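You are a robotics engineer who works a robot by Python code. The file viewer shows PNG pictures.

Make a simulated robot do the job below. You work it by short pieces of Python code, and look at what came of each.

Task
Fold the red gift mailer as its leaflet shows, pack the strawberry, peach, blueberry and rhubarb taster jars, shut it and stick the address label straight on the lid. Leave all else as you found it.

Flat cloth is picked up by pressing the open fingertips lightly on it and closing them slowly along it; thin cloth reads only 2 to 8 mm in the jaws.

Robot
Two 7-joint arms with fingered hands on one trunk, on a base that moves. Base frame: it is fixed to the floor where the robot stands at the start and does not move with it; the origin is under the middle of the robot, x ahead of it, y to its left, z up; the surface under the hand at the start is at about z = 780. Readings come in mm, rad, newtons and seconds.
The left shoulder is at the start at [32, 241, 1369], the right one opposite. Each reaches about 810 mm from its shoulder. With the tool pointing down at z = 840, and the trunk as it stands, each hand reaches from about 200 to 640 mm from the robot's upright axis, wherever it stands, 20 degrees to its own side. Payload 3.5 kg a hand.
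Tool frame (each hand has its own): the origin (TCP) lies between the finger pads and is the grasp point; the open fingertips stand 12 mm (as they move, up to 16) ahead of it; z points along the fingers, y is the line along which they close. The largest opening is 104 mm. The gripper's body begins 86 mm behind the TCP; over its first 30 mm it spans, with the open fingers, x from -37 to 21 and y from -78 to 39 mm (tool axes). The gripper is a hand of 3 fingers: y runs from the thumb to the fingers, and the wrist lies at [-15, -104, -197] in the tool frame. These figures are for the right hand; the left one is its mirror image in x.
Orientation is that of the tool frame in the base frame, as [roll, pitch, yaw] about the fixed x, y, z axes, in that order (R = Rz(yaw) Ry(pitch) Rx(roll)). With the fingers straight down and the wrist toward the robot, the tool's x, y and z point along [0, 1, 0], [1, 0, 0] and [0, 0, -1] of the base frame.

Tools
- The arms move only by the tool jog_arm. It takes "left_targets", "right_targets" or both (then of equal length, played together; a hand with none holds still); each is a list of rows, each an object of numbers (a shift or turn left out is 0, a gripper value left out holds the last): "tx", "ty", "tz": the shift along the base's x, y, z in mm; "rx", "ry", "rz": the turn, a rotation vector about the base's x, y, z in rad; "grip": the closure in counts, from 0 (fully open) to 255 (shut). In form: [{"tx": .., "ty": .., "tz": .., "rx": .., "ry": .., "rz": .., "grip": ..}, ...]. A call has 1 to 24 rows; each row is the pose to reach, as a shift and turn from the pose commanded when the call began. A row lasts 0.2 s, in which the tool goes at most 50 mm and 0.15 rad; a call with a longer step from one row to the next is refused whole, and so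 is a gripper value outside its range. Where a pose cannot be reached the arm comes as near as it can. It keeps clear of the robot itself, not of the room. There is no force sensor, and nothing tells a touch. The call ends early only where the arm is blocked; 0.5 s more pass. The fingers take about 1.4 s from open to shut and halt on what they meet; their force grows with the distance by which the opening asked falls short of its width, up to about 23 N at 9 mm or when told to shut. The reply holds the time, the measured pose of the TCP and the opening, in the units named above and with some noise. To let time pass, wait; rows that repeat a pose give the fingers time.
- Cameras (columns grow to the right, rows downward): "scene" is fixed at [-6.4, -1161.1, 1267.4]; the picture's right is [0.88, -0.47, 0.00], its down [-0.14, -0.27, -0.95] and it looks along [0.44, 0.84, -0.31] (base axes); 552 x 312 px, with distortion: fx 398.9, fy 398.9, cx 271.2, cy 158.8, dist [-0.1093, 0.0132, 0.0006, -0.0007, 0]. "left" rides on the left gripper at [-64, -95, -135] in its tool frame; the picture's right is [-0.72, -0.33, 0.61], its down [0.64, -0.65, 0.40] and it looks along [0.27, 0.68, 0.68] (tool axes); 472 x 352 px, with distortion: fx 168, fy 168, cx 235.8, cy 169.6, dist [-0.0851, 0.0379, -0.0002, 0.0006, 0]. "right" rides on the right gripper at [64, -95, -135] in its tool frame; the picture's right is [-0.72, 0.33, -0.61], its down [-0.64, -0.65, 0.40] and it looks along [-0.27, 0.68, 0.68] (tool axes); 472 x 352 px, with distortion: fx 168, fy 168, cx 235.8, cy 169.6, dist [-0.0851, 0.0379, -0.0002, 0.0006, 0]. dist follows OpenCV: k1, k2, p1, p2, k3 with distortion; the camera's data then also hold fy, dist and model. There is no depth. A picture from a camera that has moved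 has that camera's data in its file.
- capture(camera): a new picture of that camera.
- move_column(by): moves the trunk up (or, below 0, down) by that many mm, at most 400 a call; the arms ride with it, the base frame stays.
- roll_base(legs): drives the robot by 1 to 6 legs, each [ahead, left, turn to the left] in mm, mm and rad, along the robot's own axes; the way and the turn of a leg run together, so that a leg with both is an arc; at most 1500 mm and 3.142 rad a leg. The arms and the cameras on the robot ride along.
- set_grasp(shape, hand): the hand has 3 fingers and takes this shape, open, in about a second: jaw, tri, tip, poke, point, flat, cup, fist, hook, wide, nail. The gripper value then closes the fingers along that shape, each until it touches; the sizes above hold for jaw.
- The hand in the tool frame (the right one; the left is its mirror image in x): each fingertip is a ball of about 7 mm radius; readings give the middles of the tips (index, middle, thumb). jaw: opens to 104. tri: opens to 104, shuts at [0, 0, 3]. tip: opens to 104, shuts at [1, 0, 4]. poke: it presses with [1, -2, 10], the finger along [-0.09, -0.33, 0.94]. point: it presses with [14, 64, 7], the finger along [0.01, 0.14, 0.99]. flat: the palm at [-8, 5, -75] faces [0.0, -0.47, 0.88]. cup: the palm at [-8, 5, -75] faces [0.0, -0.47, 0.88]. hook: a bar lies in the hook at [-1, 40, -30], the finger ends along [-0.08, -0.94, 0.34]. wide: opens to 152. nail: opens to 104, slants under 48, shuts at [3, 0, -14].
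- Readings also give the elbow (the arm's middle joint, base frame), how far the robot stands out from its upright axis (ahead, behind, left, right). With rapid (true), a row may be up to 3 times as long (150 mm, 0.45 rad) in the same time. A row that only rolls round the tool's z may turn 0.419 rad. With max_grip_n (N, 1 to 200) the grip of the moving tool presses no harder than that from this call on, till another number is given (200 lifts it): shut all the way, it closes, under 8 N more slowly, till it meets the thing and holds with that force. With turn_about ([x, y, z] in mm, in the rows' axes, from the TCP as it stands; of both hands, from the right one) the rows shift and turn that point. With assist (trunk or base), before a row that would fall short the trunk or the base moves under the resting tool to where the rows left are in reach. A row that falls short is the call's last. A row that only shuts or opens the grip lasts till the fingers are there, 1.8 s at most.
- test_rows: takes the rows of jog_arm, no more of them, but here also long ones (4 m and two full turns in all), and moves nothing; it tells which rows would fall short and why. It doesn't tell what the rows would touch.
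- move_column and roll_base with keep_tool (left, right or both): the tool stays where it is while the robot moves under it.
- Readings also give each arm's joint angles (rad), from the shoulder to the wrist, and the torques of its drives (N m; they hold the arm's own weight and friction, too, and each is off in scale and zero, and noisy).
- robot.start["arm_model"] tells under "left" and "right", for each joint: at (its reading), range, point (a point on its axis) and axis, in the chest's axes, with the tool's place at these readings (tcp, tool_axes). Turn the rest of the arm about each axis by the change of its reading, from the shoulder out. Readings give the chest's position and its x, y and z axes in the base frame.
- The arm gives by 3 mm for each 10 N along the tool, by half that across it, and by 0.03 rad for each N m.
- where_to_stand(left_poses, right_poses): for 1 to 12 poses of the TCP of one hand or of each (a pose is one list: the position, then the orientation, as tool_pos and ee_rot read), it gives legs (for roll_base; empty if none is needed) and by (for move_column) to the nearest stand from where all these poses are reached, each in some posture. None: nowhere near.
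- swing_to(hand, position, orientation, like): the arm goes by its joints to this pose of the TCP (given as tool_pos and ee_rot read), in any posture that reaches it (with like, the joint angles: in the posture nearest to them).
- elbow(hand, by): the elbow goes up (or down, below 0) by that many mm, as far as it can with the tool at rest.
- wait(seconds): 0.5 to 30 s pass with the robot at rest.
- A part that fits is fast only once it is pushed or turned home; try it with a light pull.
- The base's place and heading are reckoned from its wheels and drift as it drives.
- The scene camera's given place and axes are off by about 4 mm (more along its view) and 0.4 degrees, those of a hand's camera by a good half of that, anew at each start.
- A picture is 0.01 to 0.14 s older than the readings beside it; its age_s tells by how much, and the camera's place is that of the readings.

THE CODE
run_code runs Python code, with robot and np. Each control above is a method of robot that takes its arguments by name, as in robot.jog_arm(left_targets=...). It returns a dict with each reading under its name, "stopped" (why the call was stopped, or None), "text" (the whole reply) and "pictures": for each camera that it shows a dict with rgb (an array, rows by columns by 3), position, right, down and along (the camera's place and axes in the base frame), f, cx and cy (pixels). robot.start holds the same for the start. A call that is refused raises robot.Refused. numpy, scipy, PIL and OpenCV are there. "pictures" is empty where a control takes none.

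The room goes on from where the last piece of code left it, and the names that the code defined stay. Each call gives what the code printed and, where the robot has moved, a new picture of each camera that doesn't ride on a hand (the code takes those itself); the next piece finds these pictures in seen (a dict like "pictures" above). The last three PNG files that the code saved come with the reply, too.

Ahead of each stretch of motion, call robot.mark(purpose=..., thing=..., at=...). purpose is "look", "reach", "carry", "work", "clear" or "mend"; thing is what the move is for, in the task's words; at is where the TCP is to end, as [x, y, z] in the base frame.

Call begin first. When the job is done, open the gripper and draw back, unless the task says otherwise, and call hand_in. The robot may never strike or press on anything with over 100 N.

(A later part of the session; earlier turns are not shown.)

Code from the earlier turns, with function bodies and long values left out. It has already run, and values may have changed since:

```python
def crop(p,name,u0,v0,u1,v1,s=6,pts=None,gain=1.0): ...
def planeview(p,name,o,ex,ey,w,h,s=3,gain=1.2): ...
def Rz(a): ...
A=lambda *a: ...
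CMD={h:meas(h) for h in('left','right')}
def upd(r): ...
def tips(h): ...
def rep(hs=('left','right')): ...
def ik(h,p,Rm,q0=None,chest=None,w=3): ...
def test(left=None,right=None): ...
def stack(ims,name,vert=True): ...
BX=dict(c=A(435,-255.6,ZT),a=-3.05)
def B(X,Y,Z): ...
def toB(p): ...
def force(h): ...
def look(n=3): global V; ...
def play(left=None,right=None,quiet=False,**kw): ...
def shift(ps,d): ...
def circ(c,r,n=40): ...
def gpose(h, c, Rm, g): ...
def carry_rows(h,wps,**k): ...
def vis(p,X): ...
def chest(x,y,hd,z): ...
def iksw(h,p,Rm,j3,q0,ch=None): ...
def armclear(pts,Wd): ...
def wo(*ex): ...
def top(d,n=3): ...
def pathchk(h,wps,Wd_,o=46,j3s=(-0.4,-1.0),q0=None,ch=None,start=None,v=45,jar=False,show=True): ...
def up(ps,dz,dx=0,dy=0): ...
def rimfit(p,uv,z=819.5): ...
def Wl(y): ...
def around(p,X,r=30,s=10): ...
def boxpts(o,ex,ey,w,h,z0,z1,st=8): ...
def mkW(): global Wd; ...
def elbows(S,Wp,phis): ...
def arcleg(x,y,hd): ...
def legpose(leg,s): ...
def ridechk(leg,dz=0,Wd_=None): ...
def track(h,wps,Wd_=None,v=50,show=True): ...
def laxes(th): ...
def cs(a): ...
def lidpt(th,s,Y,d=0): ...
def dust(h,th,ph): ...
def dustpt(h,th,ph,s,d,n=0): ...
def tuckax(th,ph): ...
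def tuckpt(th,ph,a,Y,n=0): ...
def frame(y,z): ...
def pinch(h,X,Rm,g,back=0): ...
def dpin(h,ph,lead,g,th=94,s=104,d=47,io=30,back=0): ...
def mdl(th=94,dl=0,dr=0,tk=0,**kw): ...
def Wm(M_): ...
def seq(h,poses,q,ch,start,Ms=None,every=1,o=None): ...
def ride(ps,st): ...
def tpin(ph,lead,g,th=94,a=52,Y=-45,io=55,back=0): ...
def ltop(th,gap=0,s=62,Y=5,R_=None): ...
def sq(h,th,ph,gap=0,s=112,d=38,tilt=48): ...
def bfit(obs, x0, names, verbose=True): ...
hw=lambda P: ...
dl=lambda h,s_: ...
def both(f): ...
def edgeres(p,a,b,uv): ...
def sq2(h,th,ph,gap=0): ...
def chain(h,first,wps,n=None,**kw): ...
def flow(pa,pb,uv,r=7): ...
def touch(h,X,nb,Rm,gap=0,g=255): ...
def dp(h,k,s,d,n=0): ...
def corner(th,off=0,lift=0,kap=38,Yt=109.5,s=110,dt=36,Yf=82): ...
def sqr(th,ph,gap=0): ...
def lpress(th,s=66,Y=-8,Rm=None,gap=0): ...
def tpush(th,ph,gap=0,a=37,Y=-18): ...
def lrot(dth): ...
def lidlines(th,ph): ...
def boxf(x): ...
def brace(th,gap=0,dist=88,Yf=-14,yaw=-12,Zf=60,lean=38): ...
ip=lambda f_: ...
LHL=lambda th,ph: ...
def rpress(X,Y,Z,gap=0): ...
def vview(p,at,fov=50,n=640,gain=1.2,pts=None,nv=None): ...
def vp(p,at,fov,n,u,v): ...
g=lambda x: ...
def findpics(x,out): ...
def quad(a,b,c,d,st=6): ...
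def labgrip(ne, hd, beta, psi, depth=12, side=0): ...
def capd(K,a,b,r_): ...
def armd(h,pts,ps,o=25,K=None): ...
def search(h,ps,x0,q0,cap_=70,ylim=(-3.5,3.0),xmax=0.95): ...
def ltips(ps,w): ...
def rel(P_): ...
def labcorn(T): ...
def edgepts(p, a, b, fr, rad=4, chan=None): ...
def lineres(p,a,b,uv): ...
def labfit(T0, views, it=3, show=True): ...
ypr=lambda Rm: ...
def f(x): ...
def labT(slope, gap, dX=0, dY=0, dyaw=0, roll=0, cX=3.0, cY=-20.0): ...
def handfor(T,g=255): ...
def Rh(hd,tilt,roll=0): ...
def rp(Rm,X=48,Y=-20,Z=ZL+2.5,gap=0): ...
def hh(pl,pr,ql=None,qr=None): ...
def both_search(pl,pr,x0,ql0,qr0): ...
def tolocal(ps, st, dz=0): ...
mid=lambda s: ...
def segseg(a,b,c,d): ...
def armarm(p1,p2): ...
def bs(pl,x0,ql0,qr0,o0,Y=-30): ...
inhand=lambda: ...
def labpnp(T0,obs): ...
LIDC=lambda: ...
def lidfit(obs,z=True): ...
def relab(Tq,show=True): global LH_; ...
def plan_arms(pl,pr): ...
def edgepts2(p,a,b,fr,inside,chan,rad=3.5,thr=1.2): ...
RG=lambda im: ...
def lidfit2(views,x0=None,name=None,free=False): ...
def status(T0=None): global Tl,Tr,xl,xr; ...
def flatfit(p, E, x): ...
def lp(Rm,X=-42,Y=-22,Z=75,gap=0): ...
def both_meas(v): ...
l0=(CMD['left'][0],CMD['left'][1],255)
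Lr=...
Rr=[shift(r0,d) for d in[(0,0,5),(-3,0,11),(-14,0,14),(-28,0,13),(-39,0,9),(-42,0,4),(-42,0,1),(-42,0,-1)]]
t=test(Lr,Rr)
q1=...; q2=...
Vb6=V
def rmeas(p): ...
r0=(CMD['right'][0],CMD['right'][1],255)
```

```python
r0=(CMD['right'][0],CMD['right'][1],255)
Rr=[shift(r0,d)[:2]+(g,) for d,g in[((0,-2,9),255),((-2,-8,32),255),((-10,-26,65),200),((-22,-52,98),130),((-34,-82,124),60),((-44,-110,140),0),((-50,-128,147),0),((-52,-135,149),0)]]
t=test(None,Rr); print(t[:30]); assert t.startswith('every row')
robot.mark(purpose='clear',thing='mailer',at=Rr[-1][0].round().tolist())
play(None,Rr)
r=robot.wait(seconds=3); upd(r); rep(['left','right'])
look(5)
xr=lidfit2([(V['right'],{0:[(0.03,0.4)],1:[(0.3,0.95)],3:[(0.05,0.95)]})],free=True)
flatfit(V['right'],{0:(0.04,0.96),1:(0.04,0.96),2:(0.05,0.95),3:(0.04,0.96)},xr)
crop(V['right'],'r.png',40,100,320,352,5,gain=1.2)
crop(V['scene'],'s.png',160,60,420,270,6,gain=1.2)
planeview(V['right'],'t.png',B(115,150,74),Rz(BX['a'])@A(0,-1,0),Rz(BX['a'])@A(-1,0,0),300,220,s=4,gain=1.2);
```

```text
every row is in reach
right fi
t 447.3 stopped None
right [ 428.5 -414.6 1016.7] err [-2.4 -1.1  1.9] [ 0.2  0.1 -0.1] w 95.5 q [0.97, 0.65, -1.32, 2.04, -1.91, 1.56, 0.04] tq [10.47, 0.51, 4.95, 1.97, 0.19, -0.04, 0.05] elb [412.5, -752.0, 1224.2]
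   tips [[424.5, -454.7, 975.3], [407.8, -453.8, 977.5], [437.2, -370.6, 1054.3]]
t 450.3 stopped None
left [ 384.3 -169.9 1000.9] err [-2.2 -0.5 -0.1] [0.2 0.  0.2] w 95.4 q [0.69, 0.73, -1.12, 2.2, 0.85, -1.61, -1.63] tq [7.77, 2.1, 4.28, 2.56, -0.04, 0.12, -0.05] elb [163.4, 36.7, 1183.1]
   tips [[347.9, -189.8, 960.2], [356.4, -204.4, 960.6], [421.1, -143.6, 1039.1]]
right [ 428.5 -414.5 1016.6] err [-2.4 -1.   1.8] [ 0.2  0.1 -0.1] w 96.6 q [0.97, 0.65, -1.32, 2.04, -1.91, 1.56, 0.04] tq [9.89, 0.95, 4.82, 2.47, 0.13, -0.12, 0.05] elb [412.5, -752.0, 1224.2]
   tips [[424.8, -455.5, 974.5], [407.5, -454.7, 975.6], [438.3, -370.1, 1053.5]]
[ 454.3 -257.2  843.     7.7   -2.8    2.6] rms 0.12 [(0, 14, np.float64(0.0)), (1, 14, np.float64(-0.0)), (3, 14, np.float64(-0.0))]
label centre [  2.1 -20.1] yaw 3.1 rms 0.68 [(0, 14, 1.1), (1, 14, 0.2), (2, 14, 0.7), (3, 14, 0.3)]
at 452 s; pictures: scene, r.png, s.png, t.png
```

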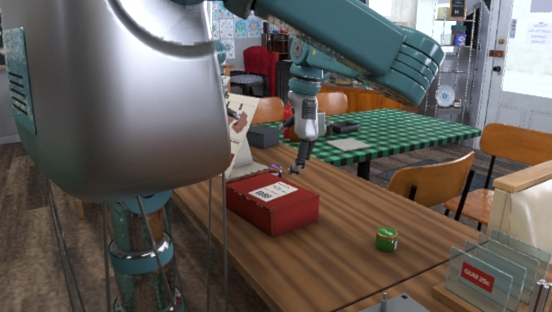

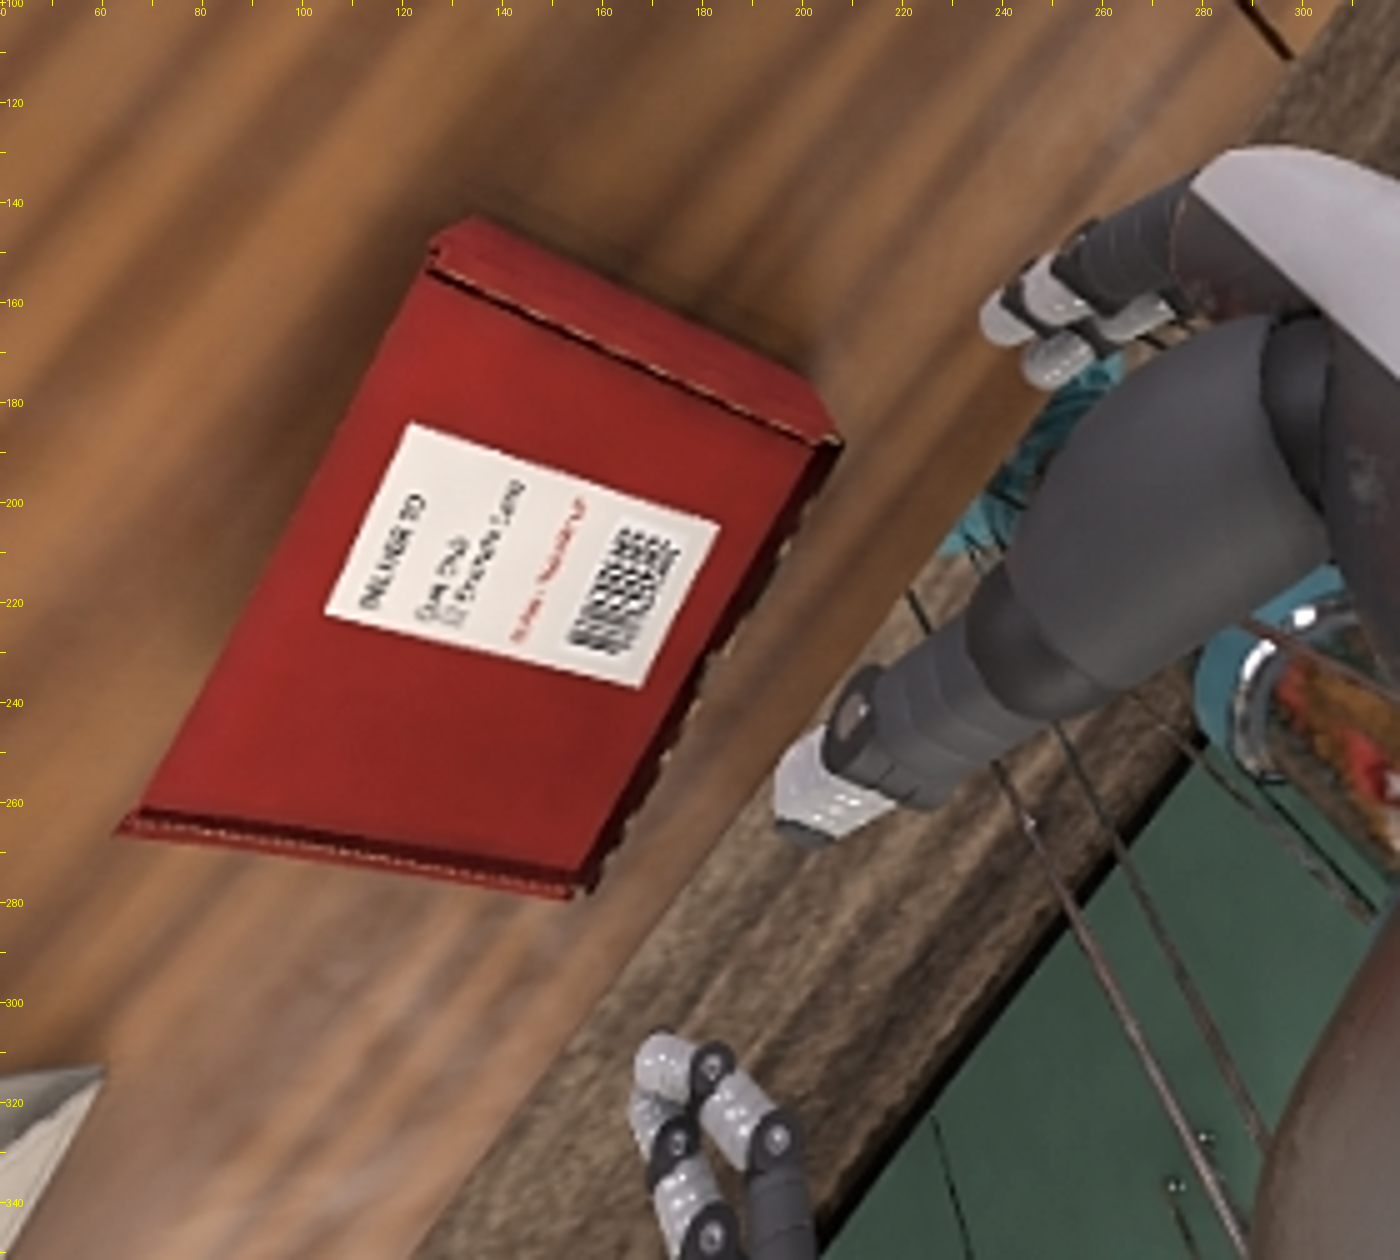

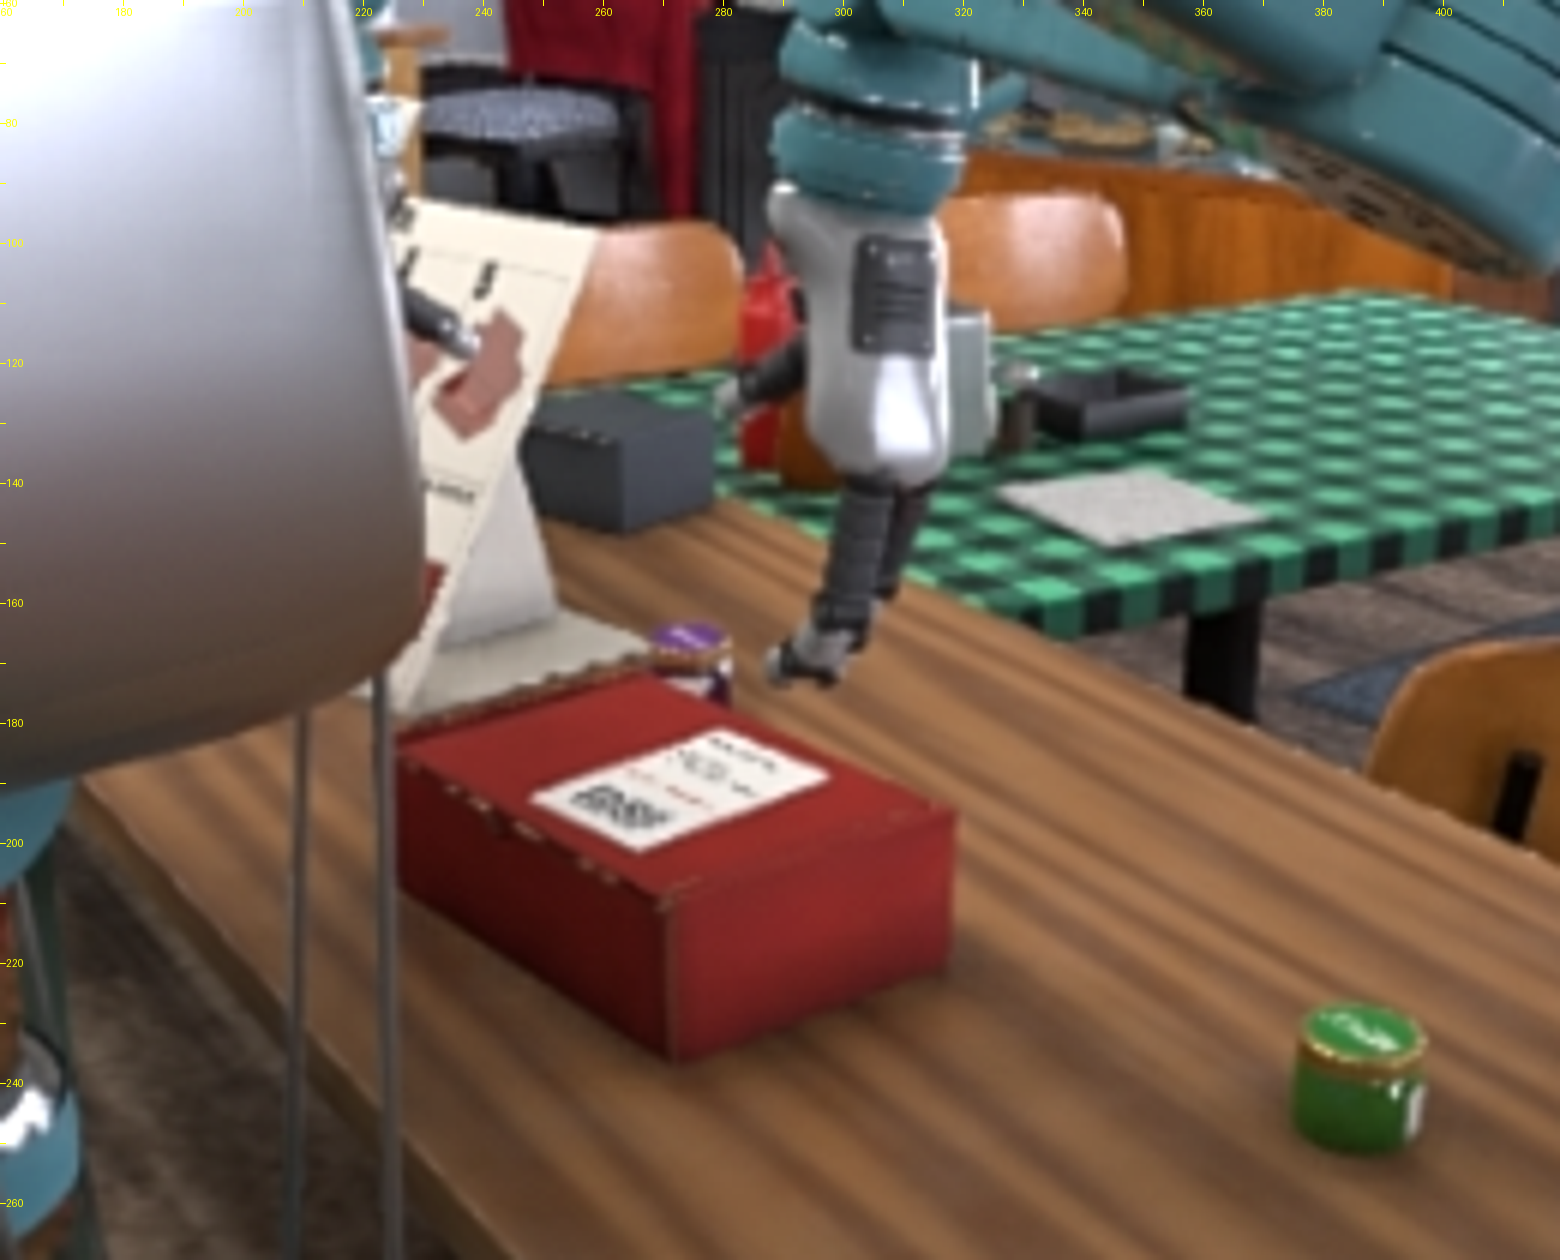

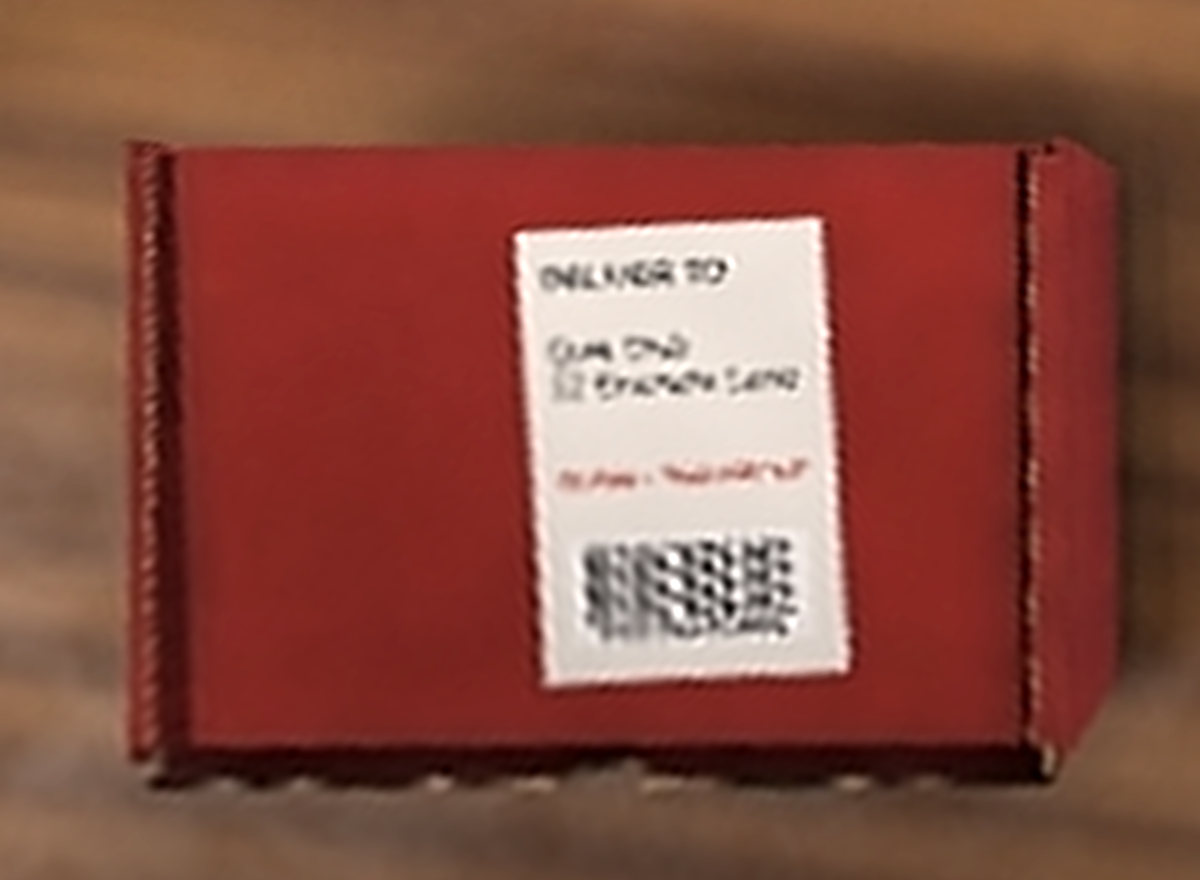

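```python
xr=lidfit2([(V['right'],{0:[(0.03,0.4),(0.6,0.95)],1:[(0.1,0.95)],2:[(0.05,0.95)],3:[(0.05,0.95)]})],free=True)
flatfit(V['right'],{0:(0.04,0.96),1:(0.04,0.96),2:(0.05,0.95),3:(0.04,0.96)},xr)
s0=robot.start['pictures']['scene'] if 'pictures' in robot.start else findpics(robot.start,[])[0]
stack([crop(p,None,200,70,552,312,4,gain=1.1) for p in(s0,V['scene'])],'c.png')
```

```text
[ 459.  -260.5  852.9    8.7   -1.1   -0.4] rms 0.15 [(0, 14, np.float64(0.1)), (0, 14, np.float64(-0.0)), (1, 14, np.float64(-0.0)), (2, 14, np.float64(0.0)), (3, 14, np.float64(-0.0))]
label centre [ -1.5 -21.5] yaw 2.78 rms 0.12 [(0, 14, -0.1), (1, 14, 0.1), (2, 14, -0.1), (3, 14, 0.1)]
at 452 s; pictures: c.png
```

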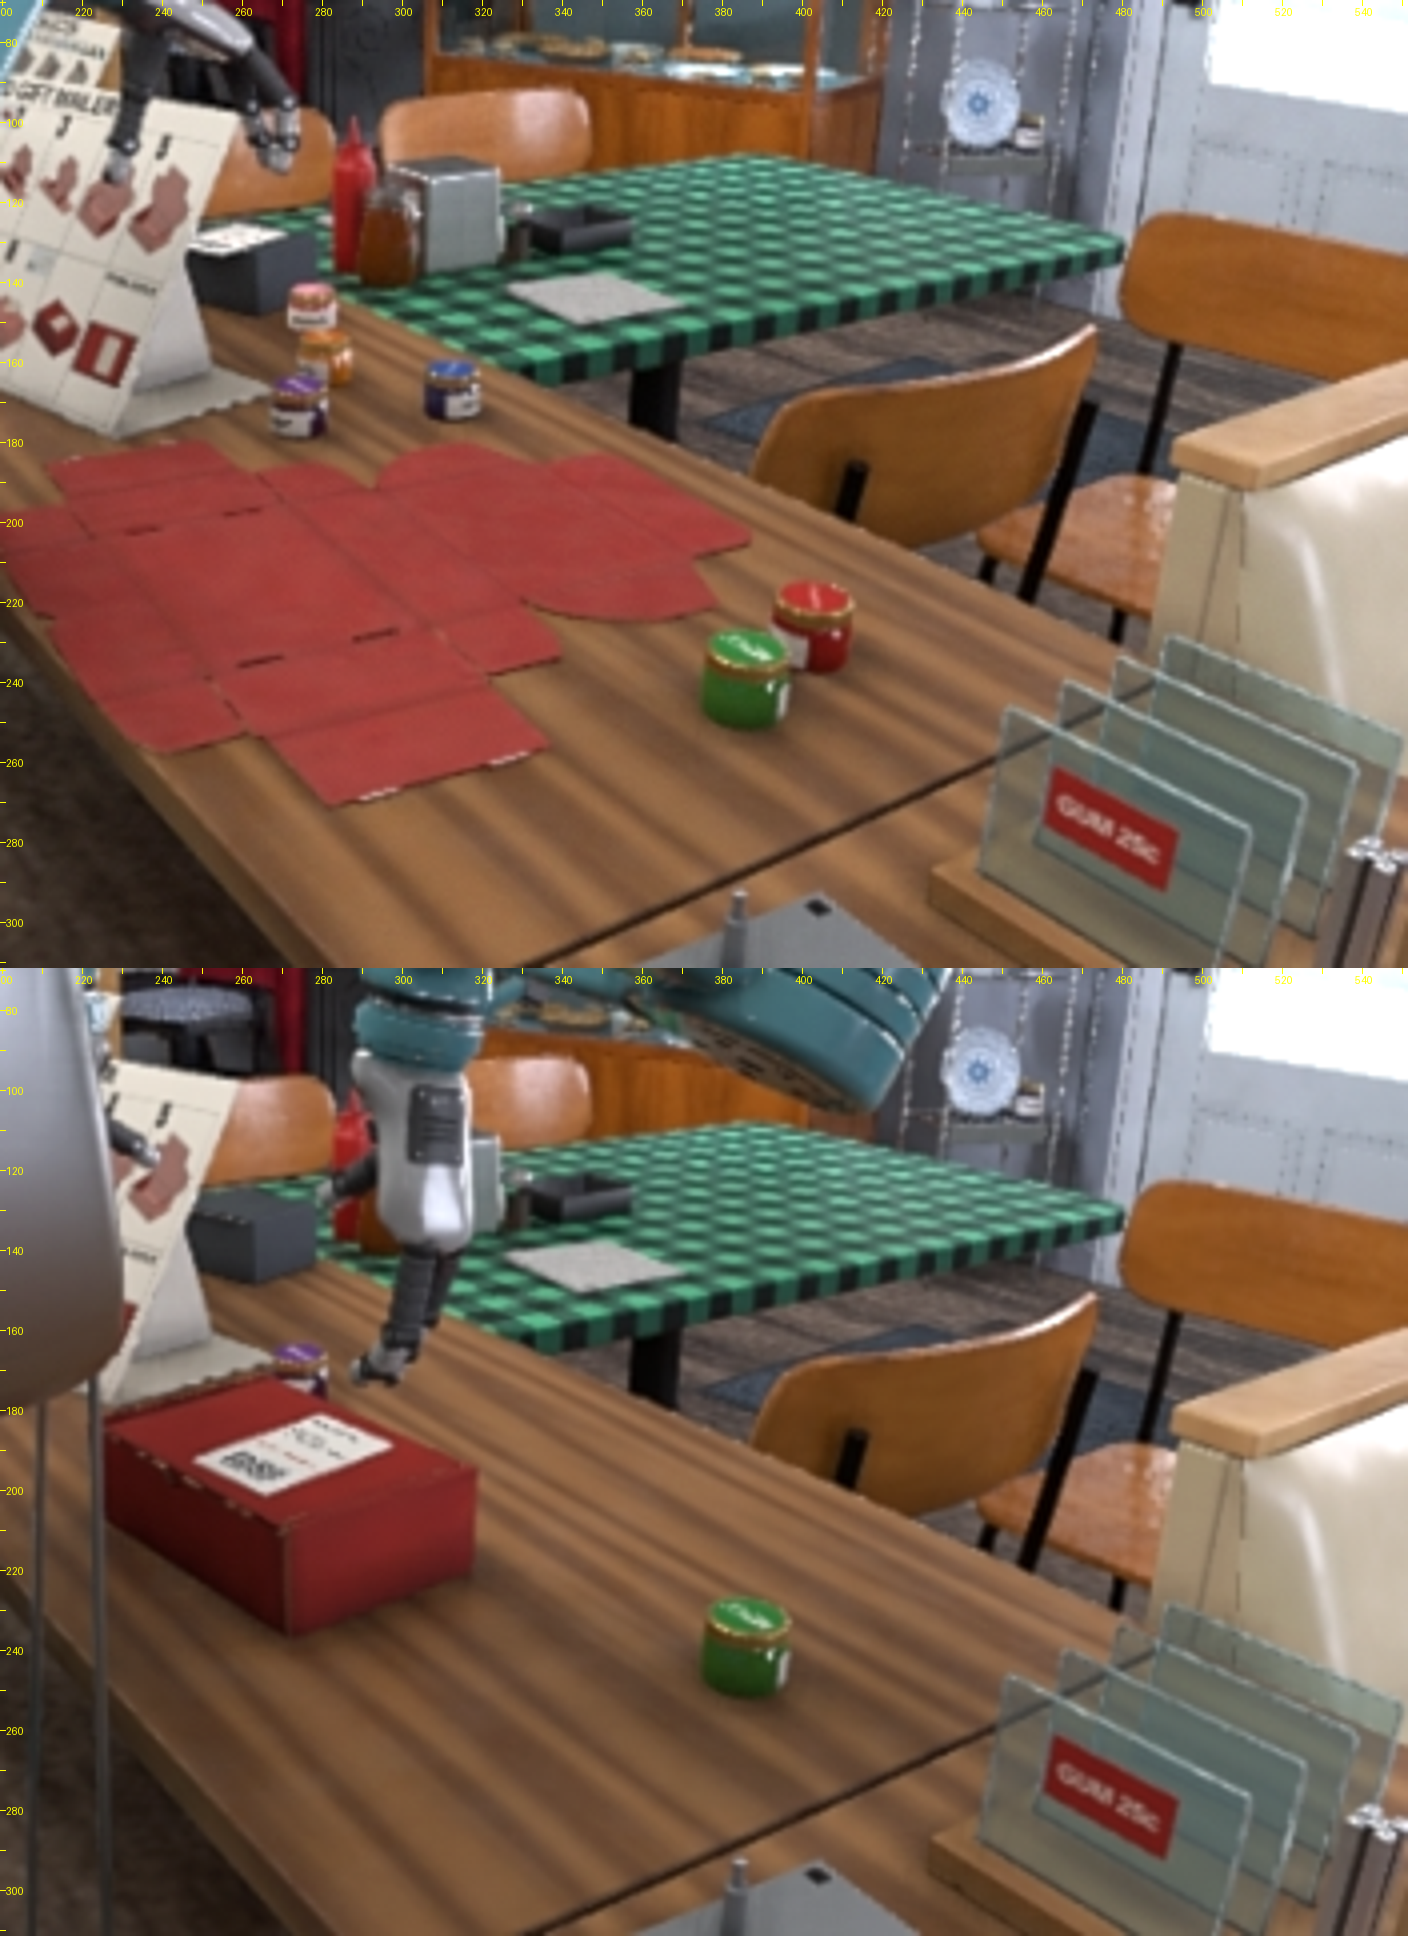

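Request:
hand_in()

```text
Handed in.
```

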